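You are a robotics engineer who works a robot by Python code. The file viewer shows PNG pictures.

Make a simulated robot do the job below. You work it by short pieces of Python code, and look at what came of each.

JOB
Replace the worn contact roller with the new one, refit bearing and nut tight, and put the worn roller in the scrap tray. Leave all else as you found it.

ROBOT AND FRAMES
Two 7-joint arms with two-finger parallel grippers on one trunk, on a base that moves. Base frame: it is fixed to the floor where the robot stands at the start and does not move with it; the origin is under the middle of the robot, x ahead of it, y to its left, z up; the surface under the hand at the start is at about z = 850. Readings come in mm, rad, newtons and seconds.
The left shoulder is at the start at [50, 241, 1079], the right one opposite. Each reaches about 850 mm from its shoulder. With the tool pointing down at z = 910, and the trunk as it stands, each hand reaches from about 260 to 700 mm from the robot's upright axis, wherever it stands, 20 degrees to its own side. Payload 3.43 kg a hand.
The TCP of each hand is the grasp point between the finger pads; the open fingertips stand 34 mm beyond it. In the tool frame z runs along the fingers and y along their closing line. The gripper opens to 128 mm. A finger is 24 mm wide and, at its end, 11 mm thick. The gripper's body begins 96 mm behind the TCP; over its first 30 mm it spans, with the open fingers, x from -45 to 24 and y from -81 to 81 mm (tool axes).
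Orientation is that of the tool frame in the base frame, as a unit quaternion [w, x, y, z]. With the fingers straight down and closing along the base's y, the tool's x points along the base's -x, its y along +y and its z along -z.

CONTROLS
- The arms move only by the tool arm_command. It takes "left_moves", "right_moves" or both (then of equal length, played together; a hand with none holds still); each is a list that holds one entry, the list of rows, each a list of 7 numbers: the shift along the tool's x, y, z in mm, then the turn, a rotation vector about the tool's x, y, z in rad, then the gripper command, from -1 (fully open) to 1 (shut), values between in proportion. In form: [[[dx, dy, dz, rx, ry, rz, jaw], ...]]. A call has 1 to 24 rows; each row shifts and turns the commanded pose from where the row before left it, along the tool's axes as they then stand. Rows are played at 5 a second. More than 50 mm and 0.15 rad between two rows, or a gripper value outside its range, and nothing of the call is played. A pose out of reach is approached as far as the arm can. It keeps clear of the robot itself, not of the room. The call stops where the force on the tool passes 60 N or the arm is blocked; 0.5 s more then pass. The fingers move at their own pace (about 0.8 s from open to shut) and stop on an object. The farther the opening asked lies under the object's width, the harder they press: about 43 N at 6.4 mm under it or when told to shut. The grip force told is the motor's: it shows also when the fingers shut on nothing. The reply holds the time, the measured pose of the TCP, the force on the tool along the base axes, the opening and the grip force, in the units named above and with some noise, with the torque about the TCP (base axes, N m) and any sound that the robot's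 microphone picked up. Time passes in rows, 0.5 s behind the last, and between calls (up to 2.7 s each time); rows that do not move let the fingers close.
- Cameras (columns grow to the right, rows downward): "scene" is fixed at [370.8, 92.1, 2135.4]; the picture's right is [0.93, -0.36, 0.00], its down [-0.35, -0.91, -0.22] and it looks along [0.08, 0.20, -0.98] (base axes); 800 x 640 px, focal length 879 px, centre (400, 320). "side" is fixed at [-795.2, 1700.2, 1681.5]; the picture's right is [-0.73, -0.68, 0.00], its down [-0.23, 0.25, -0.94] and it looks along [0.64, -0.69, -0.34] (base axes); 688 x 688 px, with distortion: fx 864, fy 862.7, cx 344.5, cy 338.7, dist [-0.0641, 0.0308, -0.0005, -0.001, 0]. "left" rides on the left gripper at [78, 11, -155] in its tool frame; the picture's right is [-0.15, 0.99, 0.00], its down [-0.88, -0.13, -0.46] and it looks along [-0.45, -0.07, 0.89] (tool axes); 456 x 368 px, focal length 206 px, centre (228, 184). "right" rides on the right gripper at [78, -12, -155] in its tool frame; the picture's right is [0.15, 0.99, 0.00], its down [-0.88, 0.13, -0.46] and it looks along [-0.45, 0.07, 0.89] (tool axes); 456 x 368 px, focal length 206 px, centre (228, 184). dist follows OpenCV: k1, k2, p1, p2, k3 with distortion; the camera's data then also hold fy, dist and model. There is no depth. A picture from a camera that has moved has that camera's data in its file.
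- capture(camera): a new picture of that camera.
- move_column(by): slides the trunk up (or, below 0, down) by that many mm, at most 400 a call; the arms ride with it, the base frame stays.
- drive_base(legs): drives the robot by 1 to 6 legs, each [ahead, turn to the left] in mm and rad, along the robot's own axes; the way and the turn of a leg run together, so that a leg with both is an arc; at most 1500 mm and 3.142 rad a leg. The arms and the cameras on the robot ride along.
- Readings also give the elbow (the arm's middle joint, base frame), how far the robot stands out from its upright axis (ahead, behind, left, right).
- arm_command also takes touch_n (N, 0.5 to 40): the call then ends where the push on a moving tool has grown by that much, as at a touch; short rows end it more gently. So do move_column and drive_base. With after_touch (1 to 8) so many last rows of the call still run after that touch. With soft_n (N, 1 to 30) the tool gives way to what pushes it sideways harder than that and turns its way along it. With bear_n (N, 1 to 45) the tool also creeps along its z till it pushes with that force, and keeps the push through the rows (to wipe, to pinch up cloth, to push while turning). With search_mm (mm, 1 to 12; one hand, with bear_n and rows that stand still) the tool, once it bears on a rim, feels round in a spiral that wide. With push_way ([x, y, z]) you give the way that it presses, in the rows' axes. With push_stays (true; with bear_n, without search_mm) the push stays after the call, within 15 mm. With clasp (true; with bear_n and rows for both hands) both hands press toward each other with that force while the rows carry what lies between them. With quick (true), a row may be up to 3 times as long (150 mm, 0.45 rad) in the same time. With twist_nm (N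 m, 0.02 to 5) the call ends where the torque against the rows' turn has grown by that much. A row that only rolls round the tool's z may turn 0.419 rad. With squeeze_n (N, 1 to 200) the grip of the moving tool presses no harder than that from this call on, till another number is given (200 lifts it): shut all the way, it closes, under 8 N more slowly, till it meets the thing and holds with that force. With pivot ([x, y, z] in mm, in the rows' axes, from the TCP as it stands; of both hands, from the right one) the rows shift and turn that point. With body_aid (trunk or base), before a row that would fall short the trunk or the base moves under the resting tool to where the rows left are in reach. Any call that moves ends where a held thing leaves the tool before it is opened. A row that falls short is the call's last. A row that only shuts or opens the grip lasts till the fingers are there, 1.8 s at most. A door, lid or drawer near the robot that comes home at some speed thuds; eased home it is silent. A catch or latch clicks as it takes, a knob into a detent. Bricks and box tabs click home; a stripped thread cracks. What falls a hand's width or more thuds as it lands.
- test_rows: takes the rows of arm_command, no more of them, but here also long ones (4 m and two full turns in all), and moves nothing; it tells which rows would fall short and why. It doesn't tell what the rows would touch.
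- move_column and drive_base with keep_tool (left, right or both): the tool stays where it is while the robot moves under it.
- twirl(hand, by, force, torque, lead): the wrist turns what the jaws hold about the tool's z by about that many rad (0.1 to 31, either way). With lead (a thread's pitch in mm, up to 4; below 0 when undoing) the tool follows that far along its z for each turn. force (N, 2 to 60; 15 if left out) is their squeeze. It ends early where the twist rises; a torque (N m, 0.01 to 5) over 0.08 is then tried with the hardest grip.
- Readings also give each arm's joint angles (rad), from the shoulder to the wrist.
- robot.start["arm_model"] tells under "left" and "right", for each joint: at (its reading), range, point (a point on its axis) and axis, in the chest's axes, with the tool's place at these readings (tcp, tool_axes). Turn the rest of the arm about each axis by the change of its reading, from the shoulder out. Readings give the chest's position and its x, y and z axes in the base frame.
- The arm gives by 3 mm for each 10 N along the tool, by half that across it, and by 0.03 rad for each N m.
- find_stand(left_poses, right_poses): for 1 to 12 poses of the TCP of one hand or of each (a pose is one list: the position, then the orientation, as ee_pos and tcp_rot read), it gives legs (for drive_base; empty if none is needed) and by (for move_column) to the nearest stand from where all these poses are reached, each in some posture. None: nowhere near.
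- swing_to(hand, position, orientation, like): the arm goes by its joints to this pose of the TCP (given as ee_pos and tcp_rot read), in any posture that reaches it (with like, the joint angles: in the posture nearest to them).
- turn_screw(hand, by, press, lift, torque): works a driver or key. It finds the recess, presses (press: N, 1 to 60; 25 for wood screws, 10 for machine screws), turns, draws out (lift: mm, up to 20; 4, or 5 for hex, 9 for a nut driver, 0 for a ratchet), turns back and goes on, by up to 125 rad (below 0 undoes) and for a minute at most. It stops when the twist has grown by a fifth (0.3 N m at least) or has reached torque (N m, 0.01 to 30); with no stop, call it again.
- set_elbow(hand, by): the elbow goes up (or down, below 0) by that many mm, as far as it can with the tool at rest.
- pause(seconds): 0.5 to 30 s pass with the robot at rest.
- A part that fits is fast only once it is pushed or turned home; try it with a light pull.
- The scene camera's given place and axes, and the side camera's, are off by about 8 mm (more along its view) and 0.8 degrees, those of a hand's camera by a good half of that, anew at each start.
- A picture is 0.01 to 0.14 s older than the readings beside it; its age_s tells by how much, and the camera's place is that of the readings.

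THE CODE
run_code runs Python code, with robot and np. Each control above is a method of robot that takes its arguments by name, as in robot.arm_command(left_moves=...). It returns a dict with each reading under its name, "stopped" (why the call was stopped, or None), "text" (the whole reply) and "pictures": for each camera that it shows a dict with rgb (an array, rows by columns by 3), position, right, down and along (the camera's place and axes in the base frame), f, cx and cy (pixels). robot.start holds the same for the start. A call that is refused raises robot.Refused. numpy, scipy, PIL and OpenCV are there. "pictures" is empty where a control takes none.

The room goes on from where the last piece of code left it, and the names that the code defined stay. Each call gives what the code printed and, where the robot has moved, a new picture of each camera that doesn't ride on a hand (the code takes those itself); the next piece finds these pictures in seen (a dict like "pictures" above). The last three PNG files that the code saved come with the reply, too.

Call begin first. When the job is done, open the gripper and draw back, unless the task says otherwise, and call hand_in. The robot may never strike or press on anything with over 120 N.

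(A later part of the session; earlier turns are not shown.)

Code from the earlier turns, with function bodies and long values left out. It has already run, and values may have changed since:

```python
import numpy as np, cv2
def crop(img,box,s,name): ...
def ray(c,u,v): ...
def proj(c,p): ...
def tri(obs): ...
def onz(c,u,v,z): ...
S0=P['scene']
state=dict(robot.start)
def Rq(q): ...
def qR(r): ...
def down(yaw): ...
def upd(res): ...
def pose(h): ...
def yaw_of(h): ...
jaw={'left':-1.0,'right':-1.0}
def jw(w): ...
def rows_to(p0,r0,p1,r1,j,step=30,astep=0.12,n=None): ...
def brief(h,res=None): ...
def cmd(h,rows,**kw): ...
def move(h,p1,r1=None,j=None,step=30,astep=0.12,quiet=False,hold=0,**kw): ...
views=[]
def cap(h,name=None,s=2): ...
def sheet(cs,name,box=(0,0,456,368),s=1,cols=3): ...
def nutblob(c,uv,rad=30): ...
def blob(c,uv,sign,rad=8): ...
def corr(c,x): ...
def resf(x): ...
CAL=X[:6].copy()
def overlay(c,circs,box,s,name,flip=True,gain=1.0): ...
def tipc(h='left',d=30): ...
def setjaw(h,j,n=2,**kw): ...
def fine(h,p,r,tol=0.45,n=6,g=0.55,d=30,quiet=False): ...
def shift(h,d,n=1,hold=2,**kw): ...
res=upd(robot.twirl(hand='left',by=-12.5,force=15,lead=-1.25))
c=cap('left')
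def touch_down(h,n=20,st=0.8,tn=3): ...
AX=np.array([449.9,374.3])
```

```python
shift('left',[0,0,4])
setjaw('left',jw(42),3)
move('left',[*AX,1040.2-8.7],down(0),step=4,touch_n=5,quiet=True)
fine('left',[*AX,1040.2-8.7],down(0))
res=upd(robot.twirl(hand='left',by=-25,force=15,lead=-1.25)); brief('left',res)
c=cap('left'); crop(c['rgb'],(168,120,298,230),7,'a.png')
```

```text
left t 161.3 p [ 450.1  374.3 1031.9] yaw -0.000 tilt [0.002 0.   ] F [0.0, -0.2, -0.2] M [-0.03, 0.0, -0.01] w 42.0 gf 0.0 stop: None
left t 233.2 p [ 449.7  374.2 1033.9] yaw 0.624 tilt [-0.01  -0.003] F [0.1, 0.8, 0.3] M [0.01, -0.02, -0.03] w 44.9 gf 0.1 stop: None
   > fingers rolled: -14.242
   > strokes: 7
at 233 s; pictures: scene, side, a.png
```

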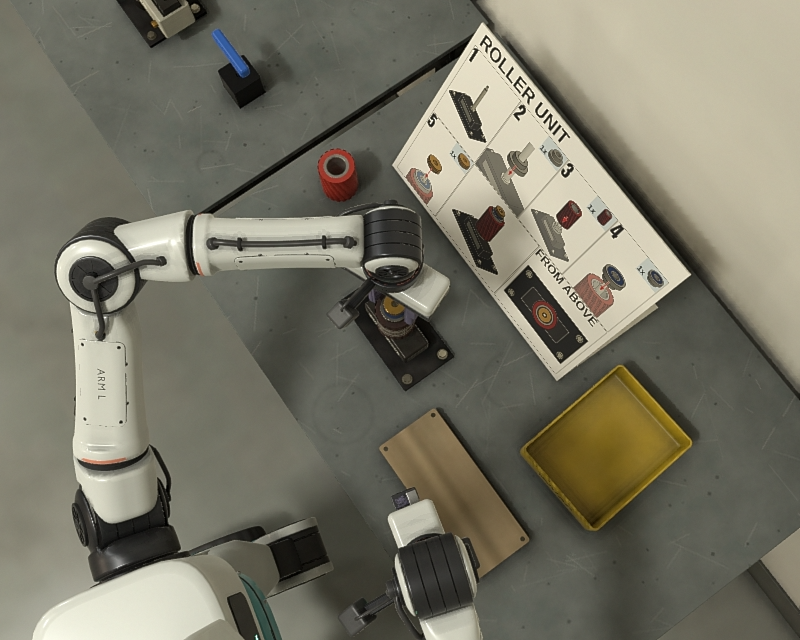

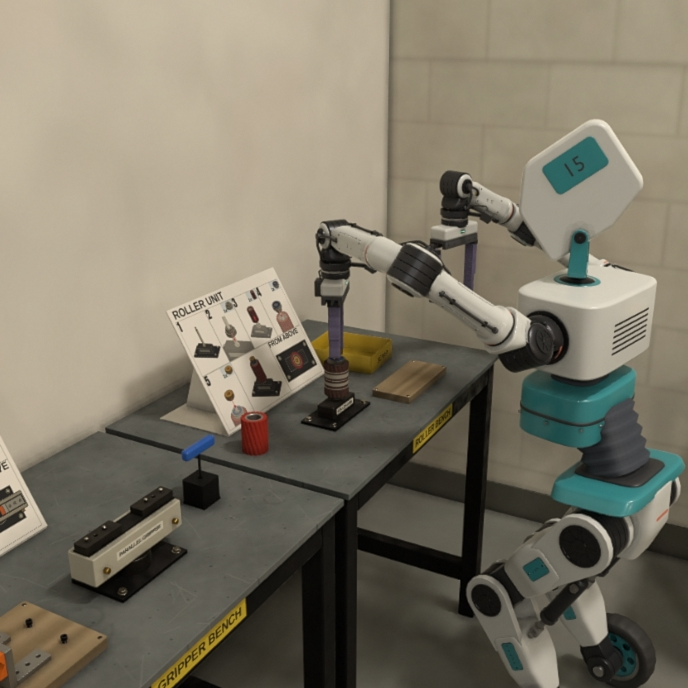

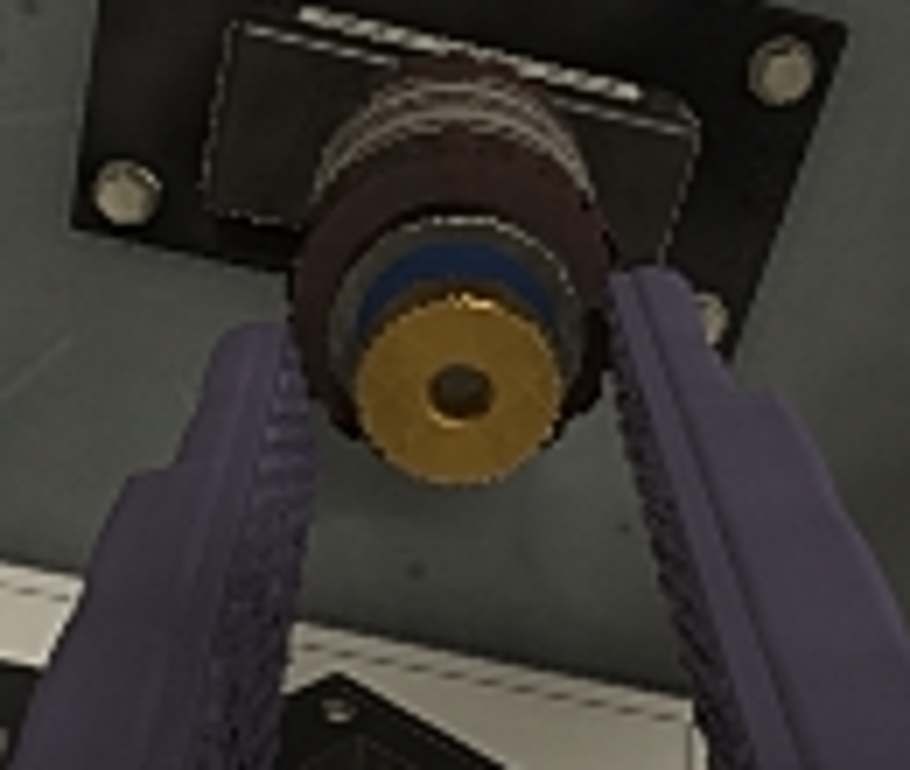

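```python
turned=1.28+12.497+14.242
jaw['left']=jw(44)
fine('left',[*AX,1028.7+turned/2/np.pi*1.25],down(0.624),n=2)
res=upd(robot.twirl(hand='left',by=-25,force=15,lead=-1.25)); brief('left',res)
turned+=abs(res['fingers rolled']); print(turned)
c=cap('left'); crop(c['rgb'],(168,120,298,230),7,'a.png')
```

```text
left t 234.1 p [ 449.7  374.2 1034.7] yaw 0.624 tilt [0.003 0.005] F [-0.3, 1.6, 1.0] M [0.01, 0.02, 0.0] w 44.9 gf 0.1 stop: None
left t 301.2 p [ 448.3  372.9 1036.9] yaw 2.358 tilt [-0.004  0.002] F [0.4, -1.0, -0.1] M [0.0, 0.03, 0.02] w 44.1 gf 0.0 stop: None
   > fingers rolled: -14.312
   > strokes: 6
42.330999999999996
at 301 s; pictures: scene, side, a.png
```

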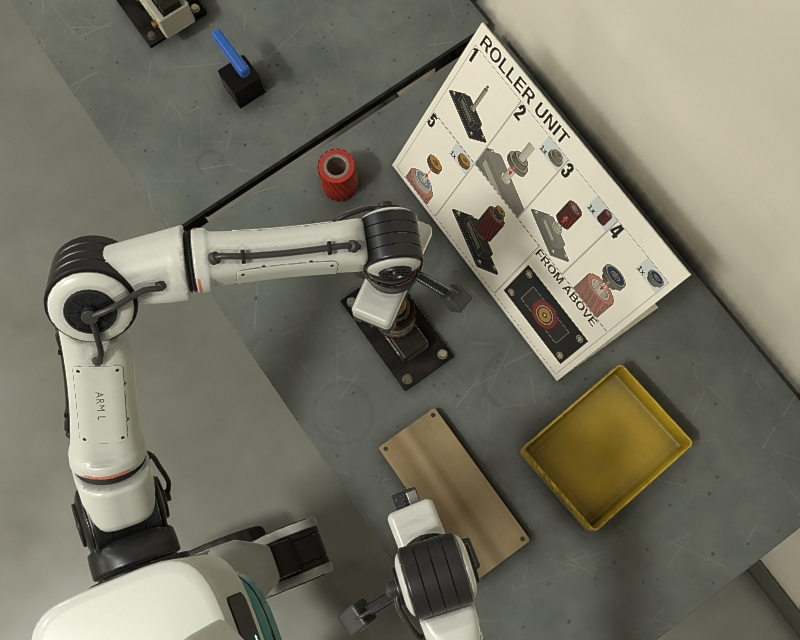

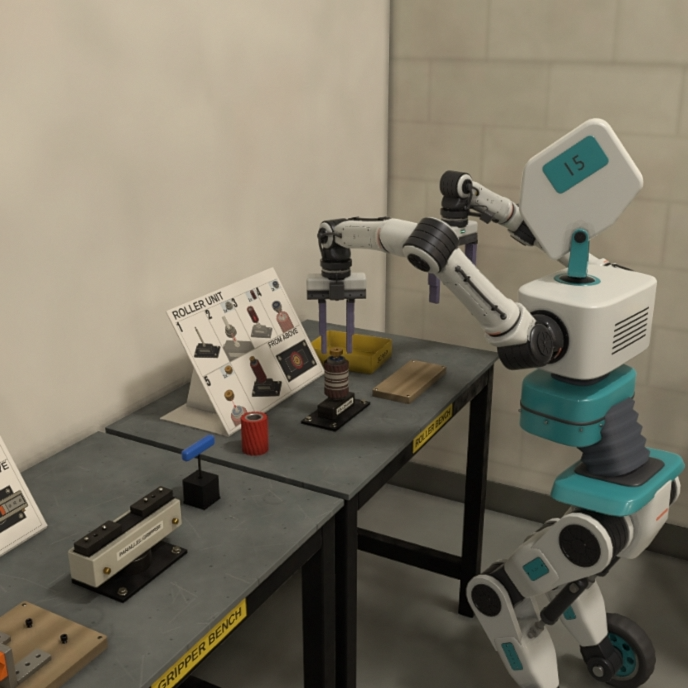

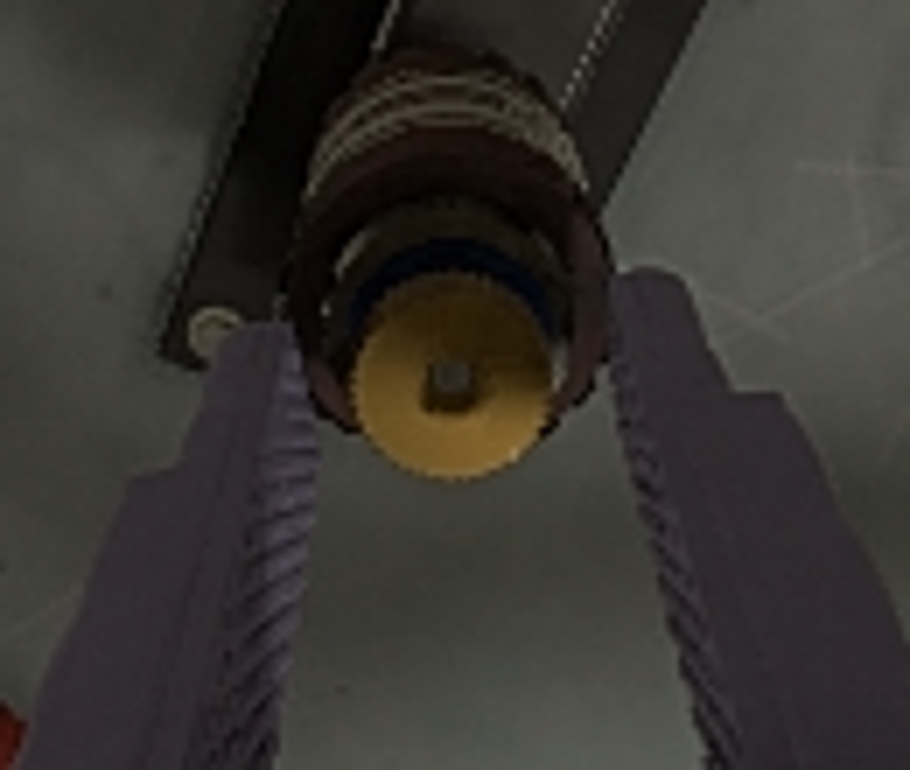

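```python
zt=1028.7+turned/2/np.pi*1.25
move('left',[*AX,zt],down(0),quiet=True)
fine('left',[*AX,zt],down(0))
c=cap('left'); crop(c['rgb'],(168,120,298,230),7,'b.png')
res=upd(robot.twirl(hand='left',by=-25,force=15,lead=-1.25)); brief('left',res)
turned+=abs(res['fingers rolled']); print(turned)
c=cap('left'); crop(c['rgb'],(168,120,298,230),7,'a.png')
```

```text
left t 308.6 p [ 449.1  375.1 1038. ] yaw 0.002 tilt [-0.002 -0.002] F [-0.6, -0.1, 0.2] M [-0.01, 0.0, -0.01] w 44.1 gf 0.1 stop: None
left t 346.7 p [ 450.7  374.1 1042.4] yaw 2.430 tilt [-0.003  0.003] F [0.0, -1.8, -0.6] M [-0.02, -0.01, 0.0] w 28.3 gf 29.6 stop: it has come off its thread and is still held
   > fingers rolled: -5.603
   > strokes: 6
   > stopped: it has come off its thread and is still held
47.934
at 347 s; pictures: scene, side, b.png, a.png
```

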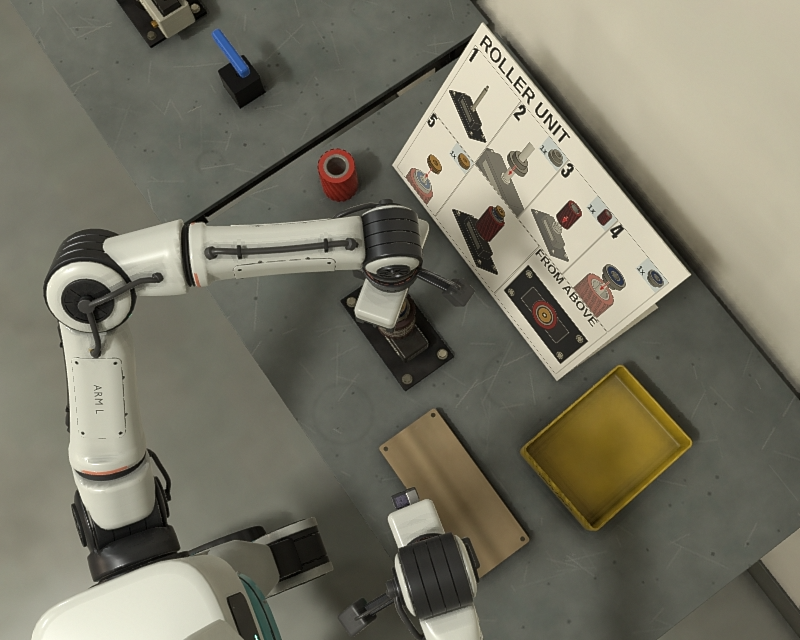

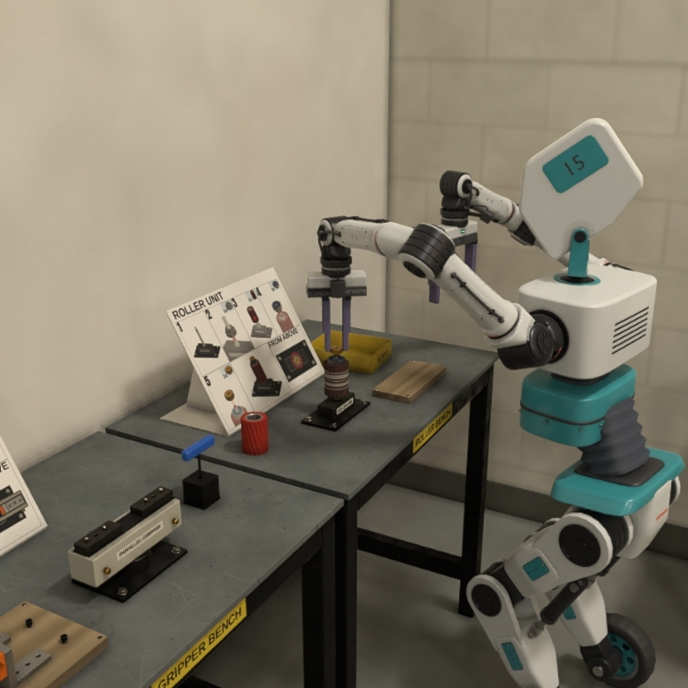

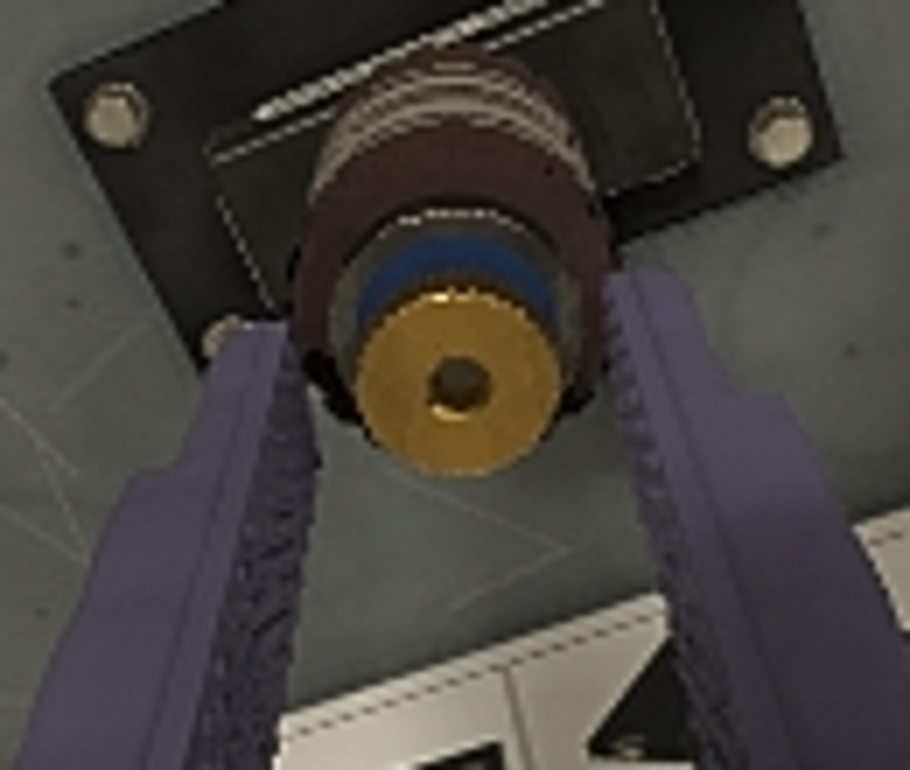

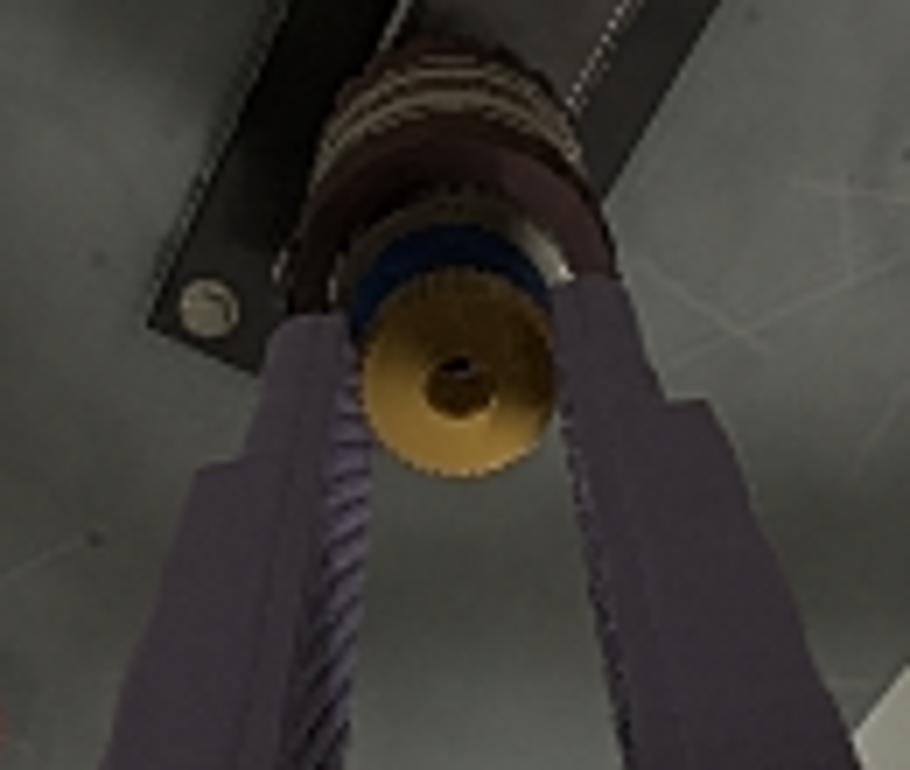

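```python
jaw['left']=1.0
shift('left',[0,0,12],n=6,squeeze_n=30,touch_n=6); brief('left')
shift('left',[0,0,25],n=2); brief('left')
move('right',[330,-230,1111],down(0))
move('left',[*AX,1080],down(0))
c=cap('left'); crop(c['rgb'],(168,100,298,230),7,'a.png')
move('left',[437,120,1080],down(0))
move('left',[437,120,940],down(0),hold=2)
c=cap('left'); crop(c['rgb'],(0,0,456,300),3,'b.png')
```

```text
left t 348.5 p [ 450.   372.9 1054.6] yaw 2.430 tilt [-0.003  0.003] F [1.0, 0.2, 0.3] M [0.01, -0.01, 0.02] w 28.3 gf 26.2 stop: None
left t 349.4 p [ 448.6  373.2 1079.5] yaw 2.430 tilt [-0.002  0.005] F [-0.1, 0.3, -0.9] M [-0.01, 0.0, -0.01] w 28.3 gf 25.7 stop: None
right t 351.9 p [ 329.4 -230.  1112.6] yaw 0.002 tilt [-0.     0.004] F [0.0, 0.2, -0.8] M [-0.04, 0.02, -0.01] w 128.1 gf 0.0 stop: None
   > right joints allow a turn about the tool's z of: [5.236, -1.047]
left t 356.5 p [ 451.7  375.6 1078.3] yaw 0.004 tilt [ 0.004 -0.002] F [-0.4, -0.6, -1.6] M [-0.02, 0.03, 0.0] w 28.3 gf 26.3 stop: None
   > left joints allow a turn about the tool's z of: [3.491, -2.793]
left t 358.6 p [ 438.8  156.9 1079.7] yaw 0.002 tilt [-0.002 -0.002] F [0.4, 0.2, -1.5] M [0.02, 0.03, 0.01] w 28.3 gf 25.8 stop: None
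   > left hand out of reach, approached as far as the arm can: row 8 (row 8: joint 2 at its end (1 is at the shoulder); short by 11.0 mm and 0.0 rad)
   > left joints allow a turn about the tool's z of: [4.014, -1.92]
left t 360.0 p [436.7 127.  949.9] yaw -0.000 tilt [-0.002 -0.002] F [0.7, -0.5, -0.5] M [-0.04, 0.01, -0.02] w 28.3 gf 25.9 stop: None
   > left hand out of reach, approached as far as the arm can: row 5 (row 5: joint 1, 2 at its end (1 is at the shoulder); short by 10.0 mm and 0.0 rad)
   > left joints allow a turn about the tool's z of: [4.014, -1.745]
at 360 s; pictures: scene, side, a.png, b.png
```

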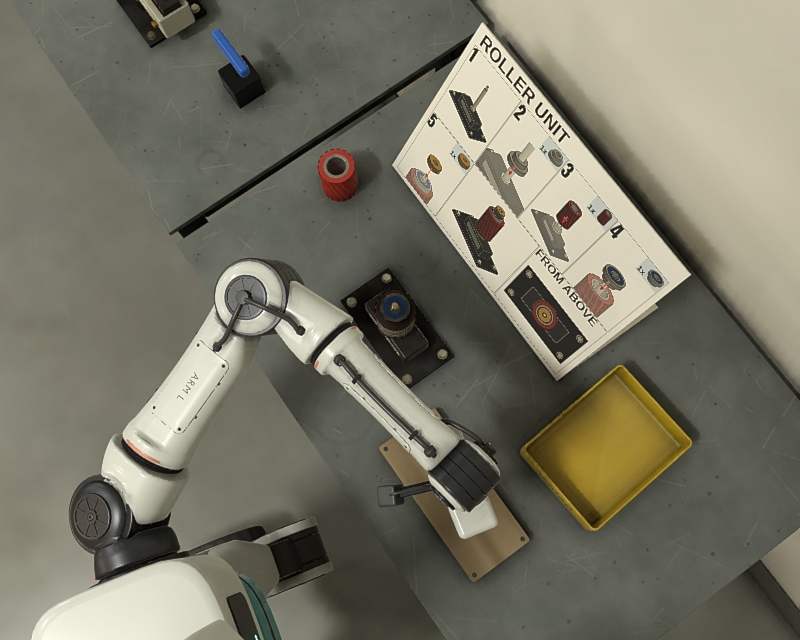

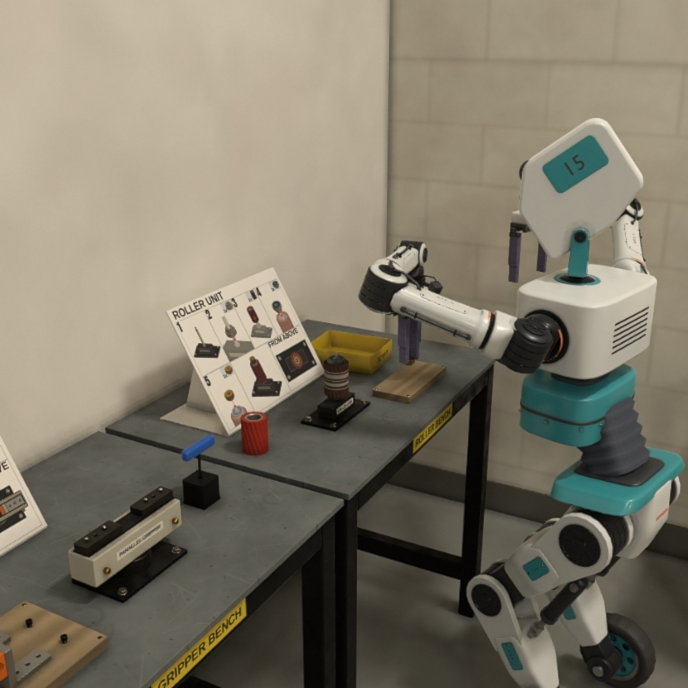

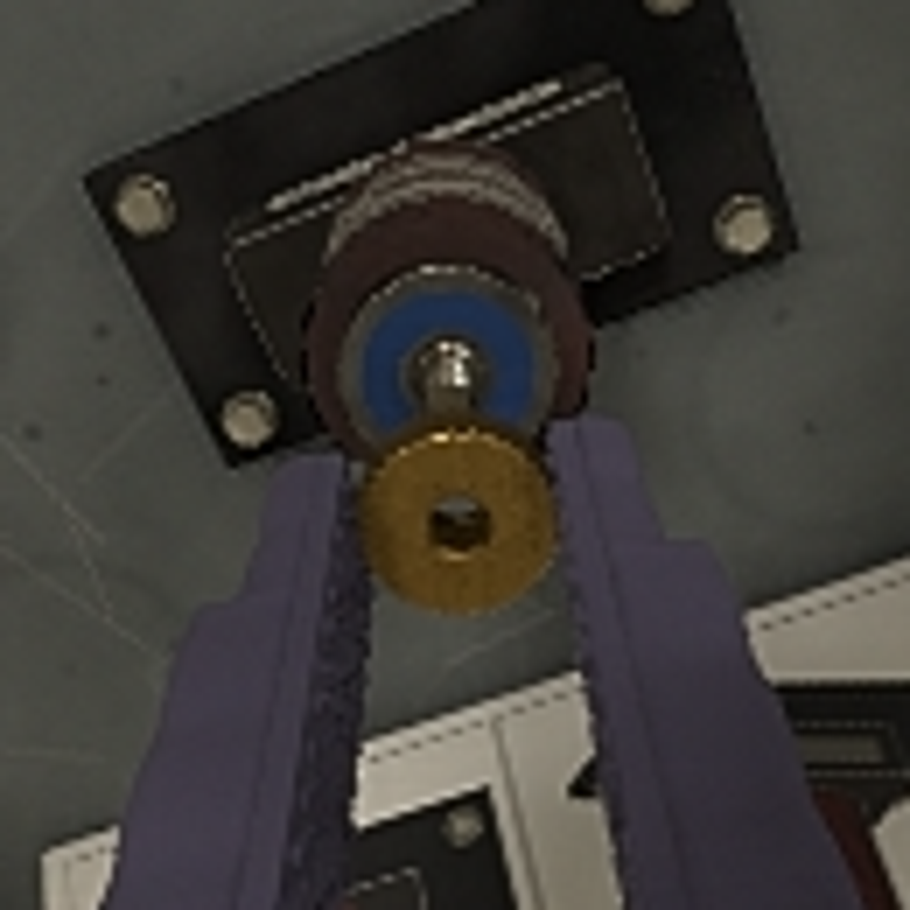

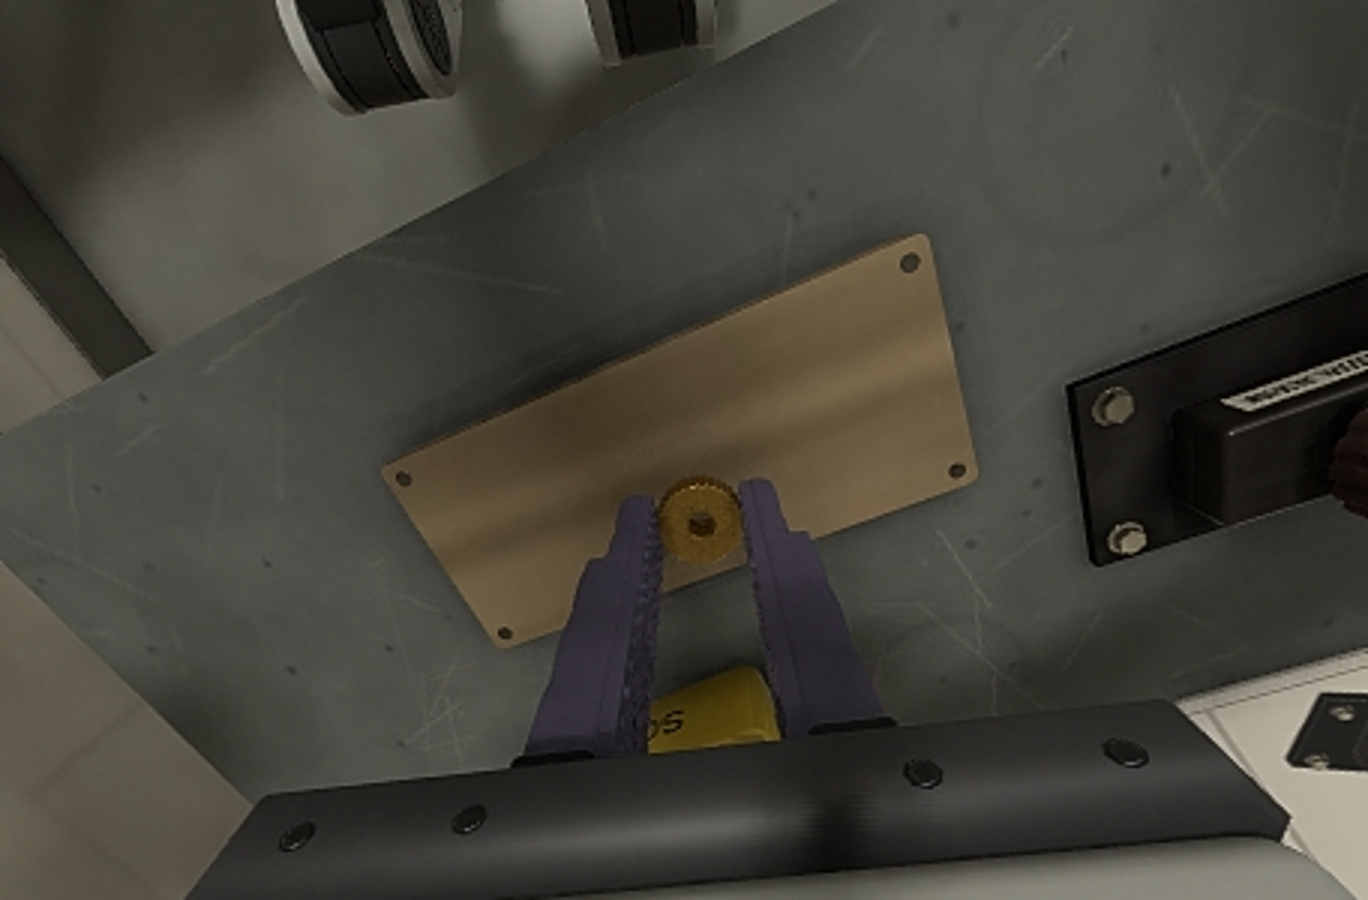

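```python
for k in ['left_joint angles','left_elbow','chest position','trunk travel left (down, up)']: print(k,state[k])
def test(h,pts):
    p0,r0=pose(h); rows=[]
    for p,r in pts:
        rows+=rows_to(p0,r0,p,r,jaw[h],n=1); p0,r0=np.array(p,float),r
    print(pts[-1][0],robot.test_rows(**{h+'_moves':[rows]})['text'])
for p in [[437,120,900],[432,150,900],[425,170,900],[415,200,900],[440,200,900]]:
    test('left',[(p,down(0))])
print(tri([(corr(views[1],CAL),0,0),(corr(views[2],CAL),0,0)])[0])
print('tray',[onz(S0,*p,895) for p in [(620,365),(692,443),(592,531),(521,452)]], onz(S0,394.7,304.7,1003))
test('left',[([450,300,1060],down(0)),([665,90,1020],down(0)),([665,90,950],down(0))])
```

```text
left_joint angles [-1.164, 2.562, 1.393, 1.773, 1.915, -1.553, 1.161]
left_elbow [299.7, 396.3, 1185.0]
chest position [-1.0, 0.1, 1080.1]
trunk travel left (down, up) [-251.0, 150.0]
[437, 120, 900] left hand would fall short: row 1 (row 1: joint 1, 2 at its end (1 is at the shoulder); short by 34.0 mm and 0.0 rad; another posture of the arm reaches the last pose; with body_aid the robot looks for a place from which the rows are in reach)
[432, 150, 900] every row is in reach
[425, 170, 900] every row is in reach
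[415, 200, 900] every row is in reach
[440, 200, 900] every row is in reach
[ 387.8  330.1 1245.3]
tray [array([740.2, 174.3, 895. ]), array([788.4,  36.6, 895. ]), array([609. , -22.3, 895. ]), array([560.2, 112. , 895. ])] [ 463.3  349.2 1003. ]
[665, 90, 950] left hand would fall short: row 2, 3 (row 2: joint 1, 2 at its end (1 is at the shoulder); short by 194.0 mm and 0.0 rad; no clear posture reaches the last pose from here; it does with the base 100.0 mm ahead and 0.0 to the left; it does with the tool turned by [0.0, -0.524, 0.0] rad about the base axes; with body_aid the robot looks for a place from which the rows are in reach)
at 360 s; pictures: scene, side
```

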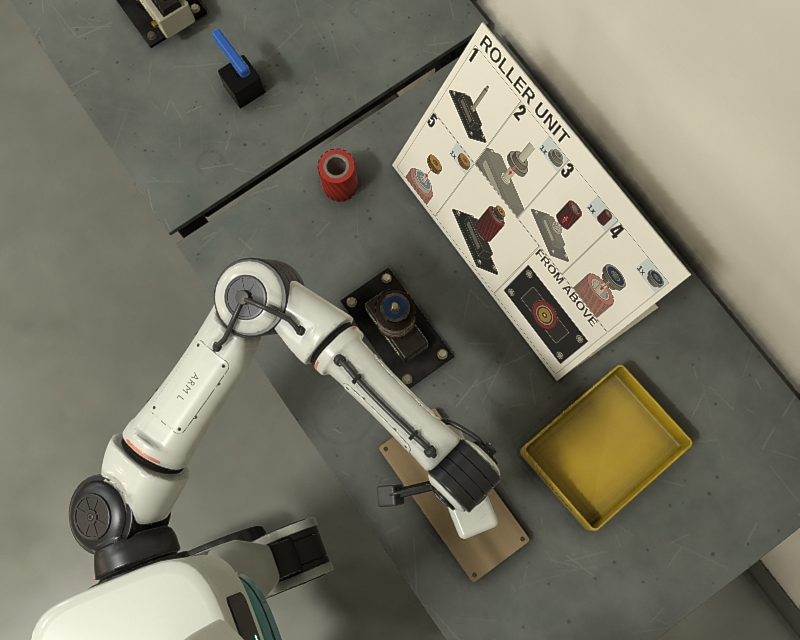

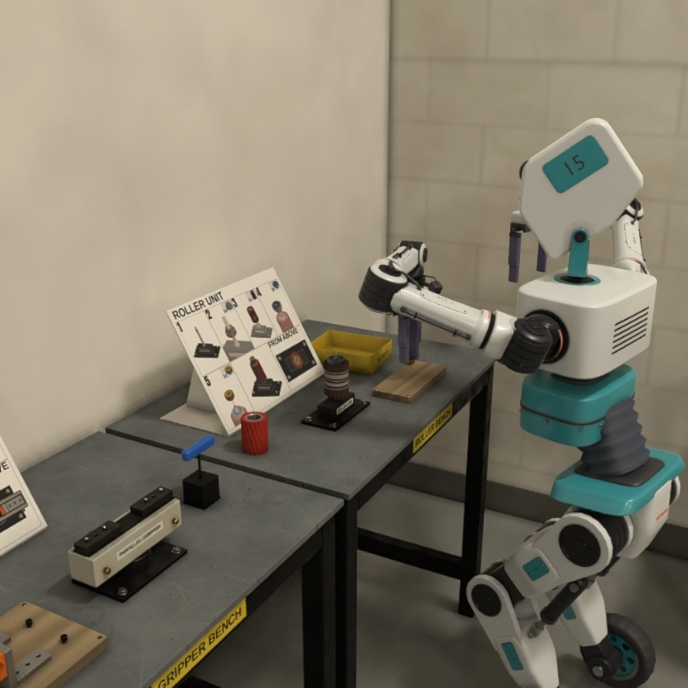

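```python
test('left',[([450,168,945],down(0)),([450,168,895],down(0))])
move('left',[450,168,945],down(0),hold=1)
move('left',[450,168,915],down(0),step=10,touch_n=4,hold=1)
fine('left',[450,168,915],down(0),n=3)
touch_down('left',n=24,st=0.9)
c=cap('left'); crop(c['rgb'],(168,120,298,230),7,'a.png'); print(state['left_joint angles'],state['left_elbow'])
```

```text
[450, 168, 895] every row is in reach
left t 360.7 p [451.1 166.1 943.8] yaw -0.000 tilt [-0.002 -0.002] F [-0.4, -0.2, -0.8] M [-0.06, 0.0, 0.0] w 28.3 gf 26.1 stop: None
   > left joints allow a turn about the tool's z of: [4.014, -1.92]
left t 362.3 p [448.2 167.5 915.6] yaw 0.000 tilt [ 0.006 -0.004] F [-0.2, 0.2, -0.5] M [0.02, 0.02, 0.02] w 28.3 gf 26.3 stop: None
   > left joints allow a turn about the tool's z of: [4.014, -1.92]
left t 363.8 p [450.2 167.6 915.8] yaw -0.002 tilt [ 0.006 -0.002] F [0.8, 0.7, -0.6] M [-0.01, 0.03, 0.01] w 28.3 gf 25.8 stop: None
left t 365.8 p [450.3 167.5 910.5] yaw -0.002 tilt [ 0.006 -0.002] F [0.3, 0.4, 0.1] M [0.02, 0.01, 0.02] w 28.3 gf 26.1 stop: stopped in row 7 (left hand): the force on the tool changed by as much as was asked; the commanded pose now lies on the row's line, as far along as the tool got
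[-1.068, 2.498, 1.14, 1.799, 1.934, -1.377, 1.033] [279.4, 414.6, 1196.2]
at 366 s; pictures: scene, side, a.png
```

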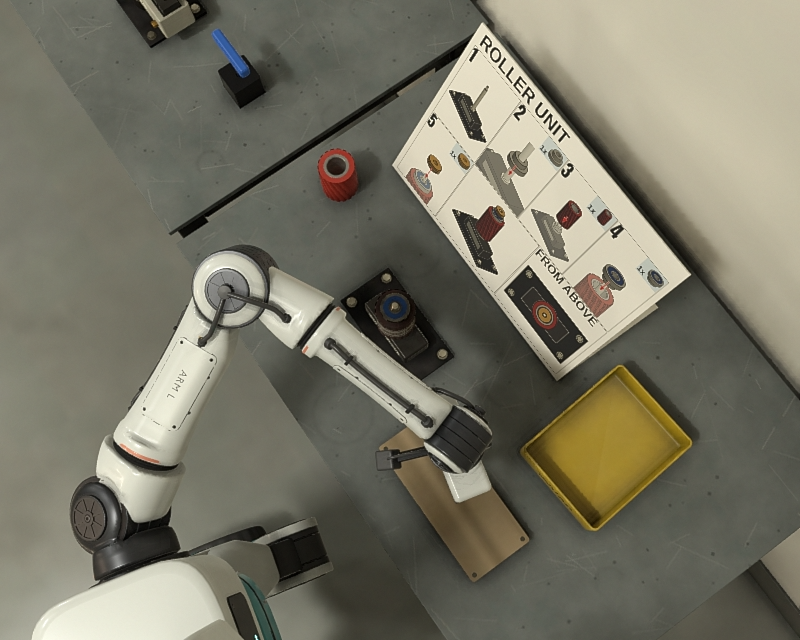

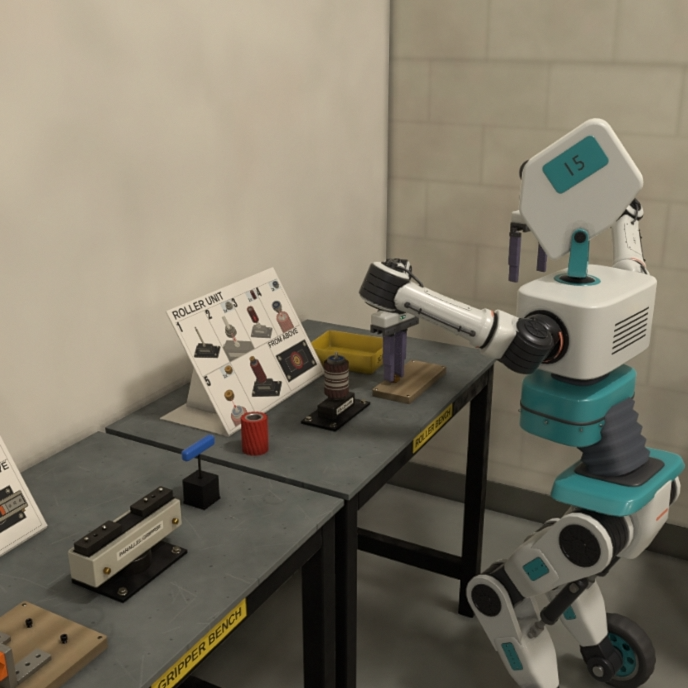

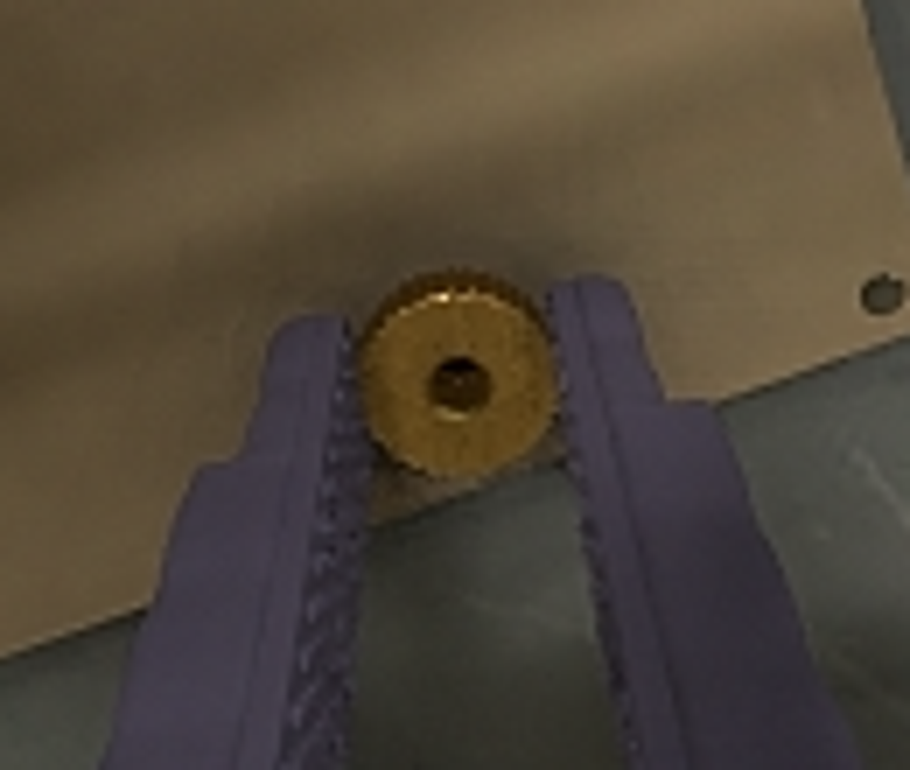

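```python
NUT_SET=pose('left')[0].copy()
shift('left',[0,0,-0.3],hold=2); brief('left')
setjaw('left',jw(46),3); brief('left')
c=cap('left'); crop(c['rgb'],(168,120,298,230),7,'a.png')
shift('left',[0,0,40],n=4); brief('left')
c=cap('left'); crop(c['rgb'],(168,100,298,230),7,'b.png')
move('left',[450,200,1070],down(0))
move('left',[*AX,1070],down(0))
```

```text
left t 366.5 p [450.2 167.6 910.5] yaw -0.002 tilt [ 0.006 -0.004] F [-0.3, -0.1, 0.3] M [-0.03, -0.03, -0.01] w 28.3 gf 26.1 stop: None
left t 367.7 p [449.5 167.5 910.4] yaw -0.002 tilt [ 0.006 -0.004] F [0.2, -0.9, 0.1] M [0.0, -0.01, 0.01] w 46.2 gf 0.1 stop: None
left t 369.0 p [448.9 166.7 952.3] yaw -0.002 tilt [ 0.006 -0.004] F [-0.4, 0.2, 0.3] M [0.0, 0.01, -0.04] w 46.2 gf 0.0 stop: None
left t 370.4 p [ 450.3  198.8 1070.8] yaw -0.002 tilt [0.002 0.006] F [0.2, -0.2, -0.4] M [0.0, 0.02, 0.02] w 46.2 gf 0.1 stop: None
   > left joints allow a turn about the tool's z of: [3.84, -2.094]
left t 372.1 p [ 449.4  376.2 1070.2] yaw 0.006 tilt [ 0.    -0.002] F [-0.4, -0.4, 0.3] M [-0.02, 0.0, -0.02] w 46.2 gf 0.0 stop: None
   > left joints allow a turn about the tool's z of: [3.491, -2.793]
at 372 s; pictures: scene, side, a.png, b.png
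```

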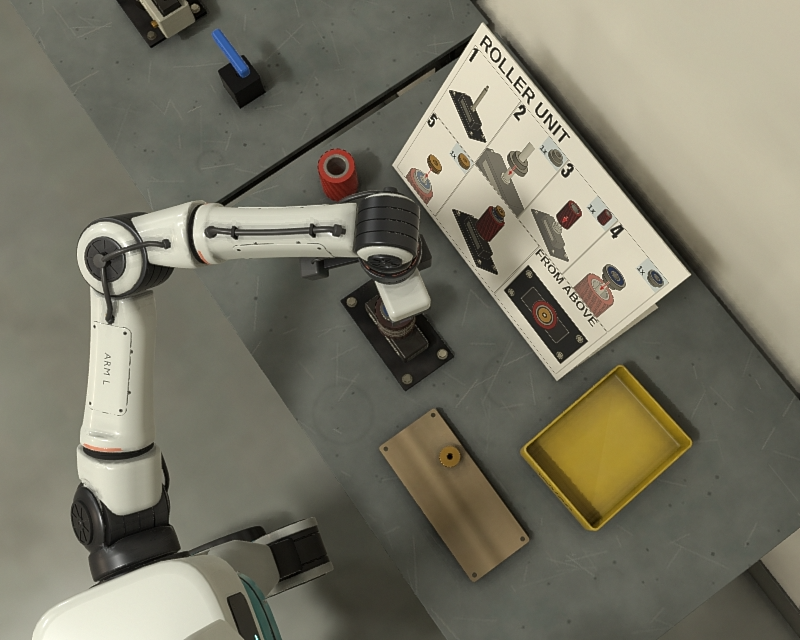

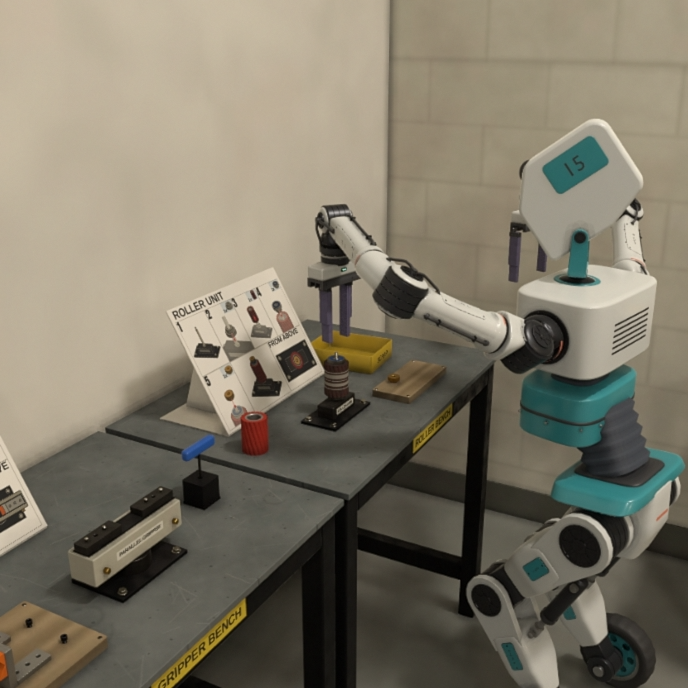

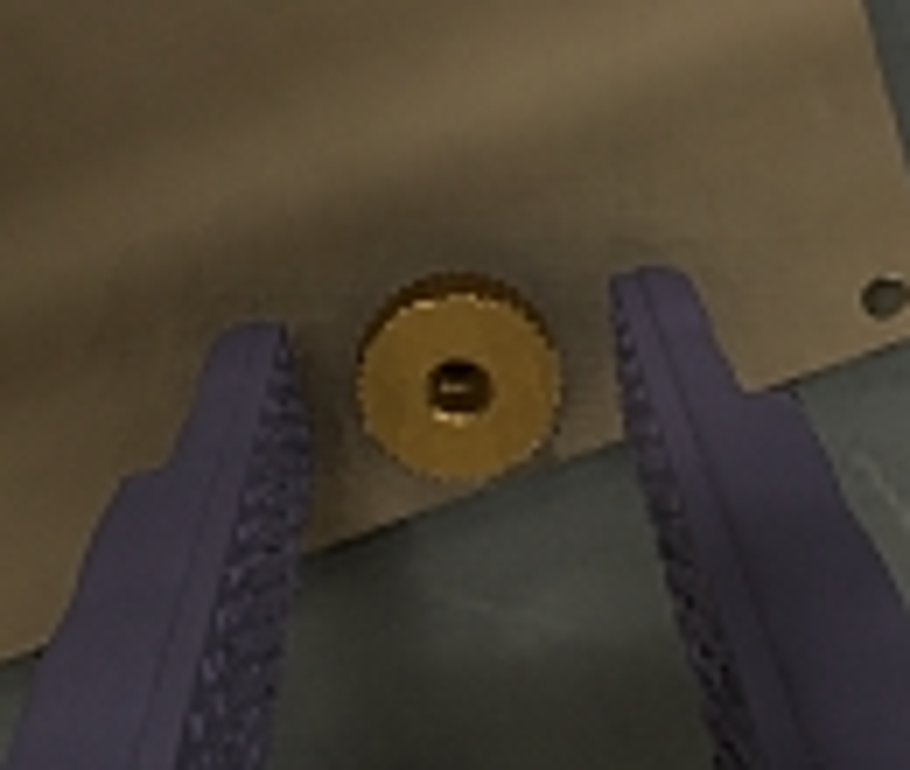

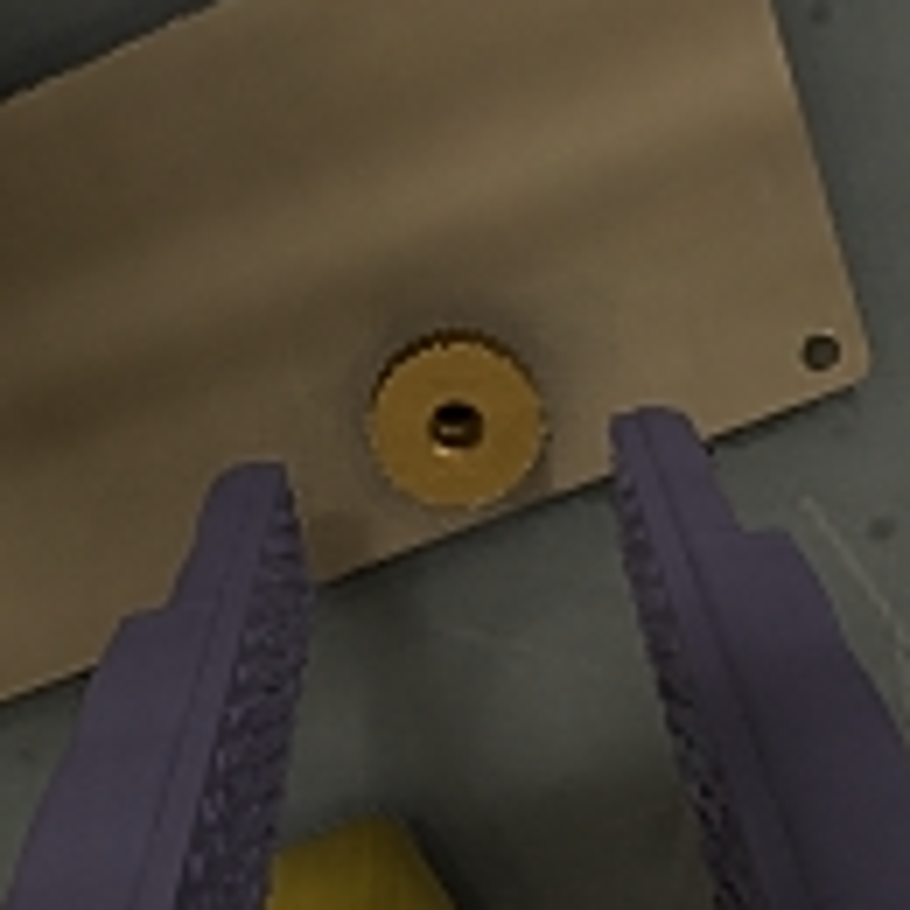

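```python
setjaw('left',jw(24),2)
move('left',[*AX,1045],down(0),step=10,quiet=True); fine('left',[*AX,1045],down(0),n=3)
move('left',[*AX,1031],down(0),step=4,touch_n=3)
touch_down('left',n=24,st=0.6); ZB=pose('left')[0][2]
shift('left',[0,0,4]); setjaw('left',jw(47),3)
fine('left',[*AX,ZB+2],down(0),n=3)
touch_down('left',n=24,st=0.7); ZR=pose('left')[0][2]
print(ZB-34,ZR-34)
c=cap('left'); crop(c['rgb'],(168,120,298,230),7,'a.png')
```

```text
left t 375.9 p [ 450.6  373.5 1044.8] yaw 0.002 tilt [0.002 0.006] F [-0.2, 0.3, -0.2] M [-0.02, -0.02, -0.01] w 24.1 gf 0.0 stop: None
left t 377.1 p [ 449.   376.9 1030.8] yaw 0.002 tilt [-0.004 -0.006] F [0.0, 0.1, 0.1] M [-0.01, -0.01, 0.0] w 24.1 gf 0.0 stop: None
   > left joints allow a turn about the tool's z of: [3.491, -2.618]
left t 381.2 p [ 448.5  374.1 1022.2] yaw 0.002 tilt [-0.004 -0.004] F [-0.3, 0.6, -0.8] M [0.01, -0.02, -0.01] w 24.1 gf 0.2 stop: stopped in row 18 (left hand): the force on the tool changed by as much as was asked; the commanded pose now lies on the row's line, as far along as the tool got
left t 384.5 p [ 450.7  374.7 1023.5] yaw -0.008 tilt [-0.004 -0.004] F [0.4, -0.5, -0.5] M [0.0, 0.02, 0.01] w 47.1 gf 0.1 stop: None
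left t 388.9 p [ 450.6  375.  1012.9] yaw -0.006 tilt [-0.004 -0.002] F [0.2, -0.3, 0.4] M [-0.03, 0.01, 0.01] w 47.1 gf 0.1 stop: stopped in row 19 (left hand): the force on the tool changed by as much as was asked; the commanded pose now lies on the row's line, as far along as the tool got
988.2 978.9
at 389 s; pictures: scene, side, a.png
```

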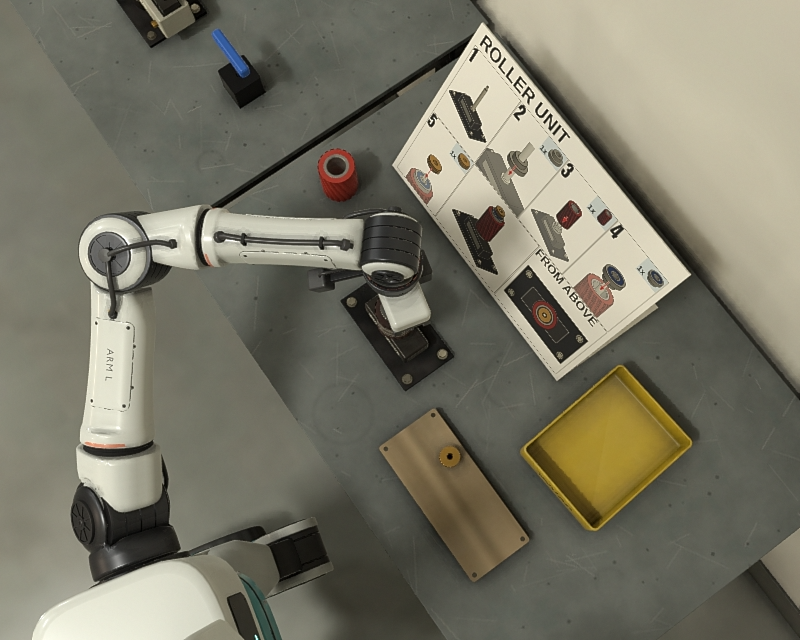

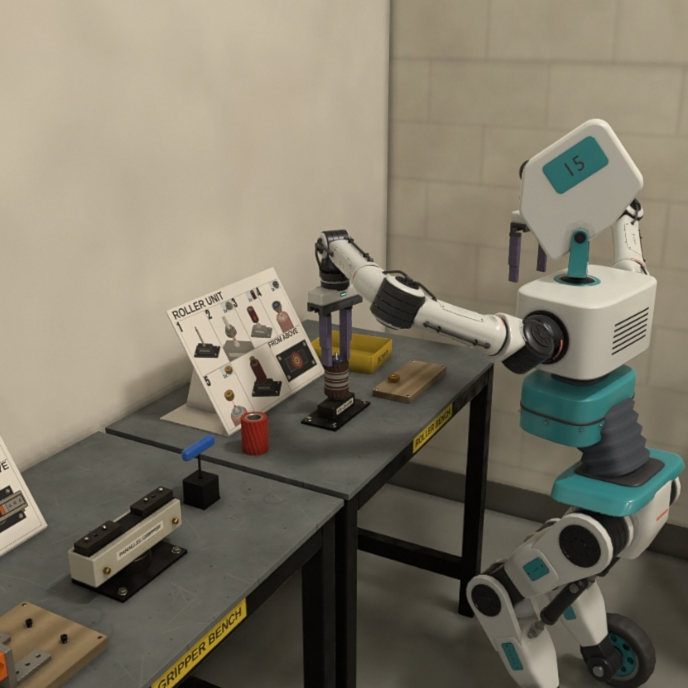

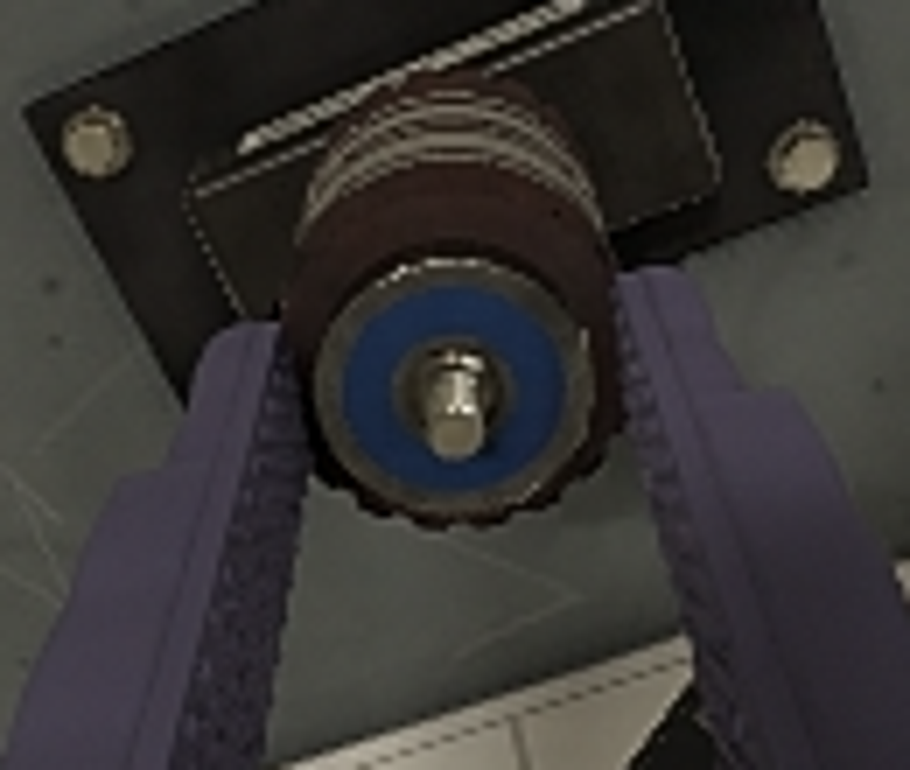

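```python
shift('left',[-0.4,-0.4,1.4],hold=2); brief('left')
setjaw('left',1.0,5,squeeze_n=30); upd(robot.pause(seconds=0.6)); brief('left')
BG=pose('left'); cB=cap('left'); crop(cB['rgb'],(168,120,298,230),7,'a.png')
for i in range(4):
    res=shift('left',[0,0,3],n=3,hold=2,touch_n=15); brief('left')
    if res['stopped']: break
c=cap('left'); crop(c['rgb'],(168,120,298,230),7,'b.png')
```

```text
left t 389.5 p [ 449.3  374.3 1015.3] yaw -0.006 tilt [-0.004 -0.004] F [-0.1, 0.9, 0.4] M [-0.01, 0.0, -0.03] w 47.1 gf 0.1 stop: None
left t 391.7 p [ 449.3  374.5 1015.4] yaw -0.006 tilt [-0.004 -0.002] F [-0.1, 0.3, 0.1] M [0.02, -0.01, 0.03] w 39.4 gf 25.9 stop: None
left t 392.9 p [ 450.2  374.2 1018.1] yaw -0.006 tilt [-0.004 -0.002] F [-0.3, -0.1, -1.3] M [-0.02, -0.02, -0.02] w 39.4 gf 25.2 stop: None
left t 394.1 p [ 450.4  374.3 1020.2] yaw -0.006 tilt [-0.004 -0.004] F [-0.7, 0.1, -1.6] M [-0.04, 0.03, 0.0] w 39.4 gf 25.5 stop: None
left t 395.3 p [ 449.8  373.7 1022.7] yaw -0.006 tilt [-0.004 -0.002] F [0.6, -0.3, -1.1] M [-0.04, 0.01, -0.02] w 39.4 gf 25.8 stop: None
left t 396.5 p [ 449.2  374.3 1025.9] yaw -0.006 tilt [-0.004 -0.002] F [-0.2, 0.4, -1.8] M [0.02, 0.01, -0.03] w 39.4 gf 25.5 stop: None
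at 397 s; pictures: scene, side, a.png, b.png
```

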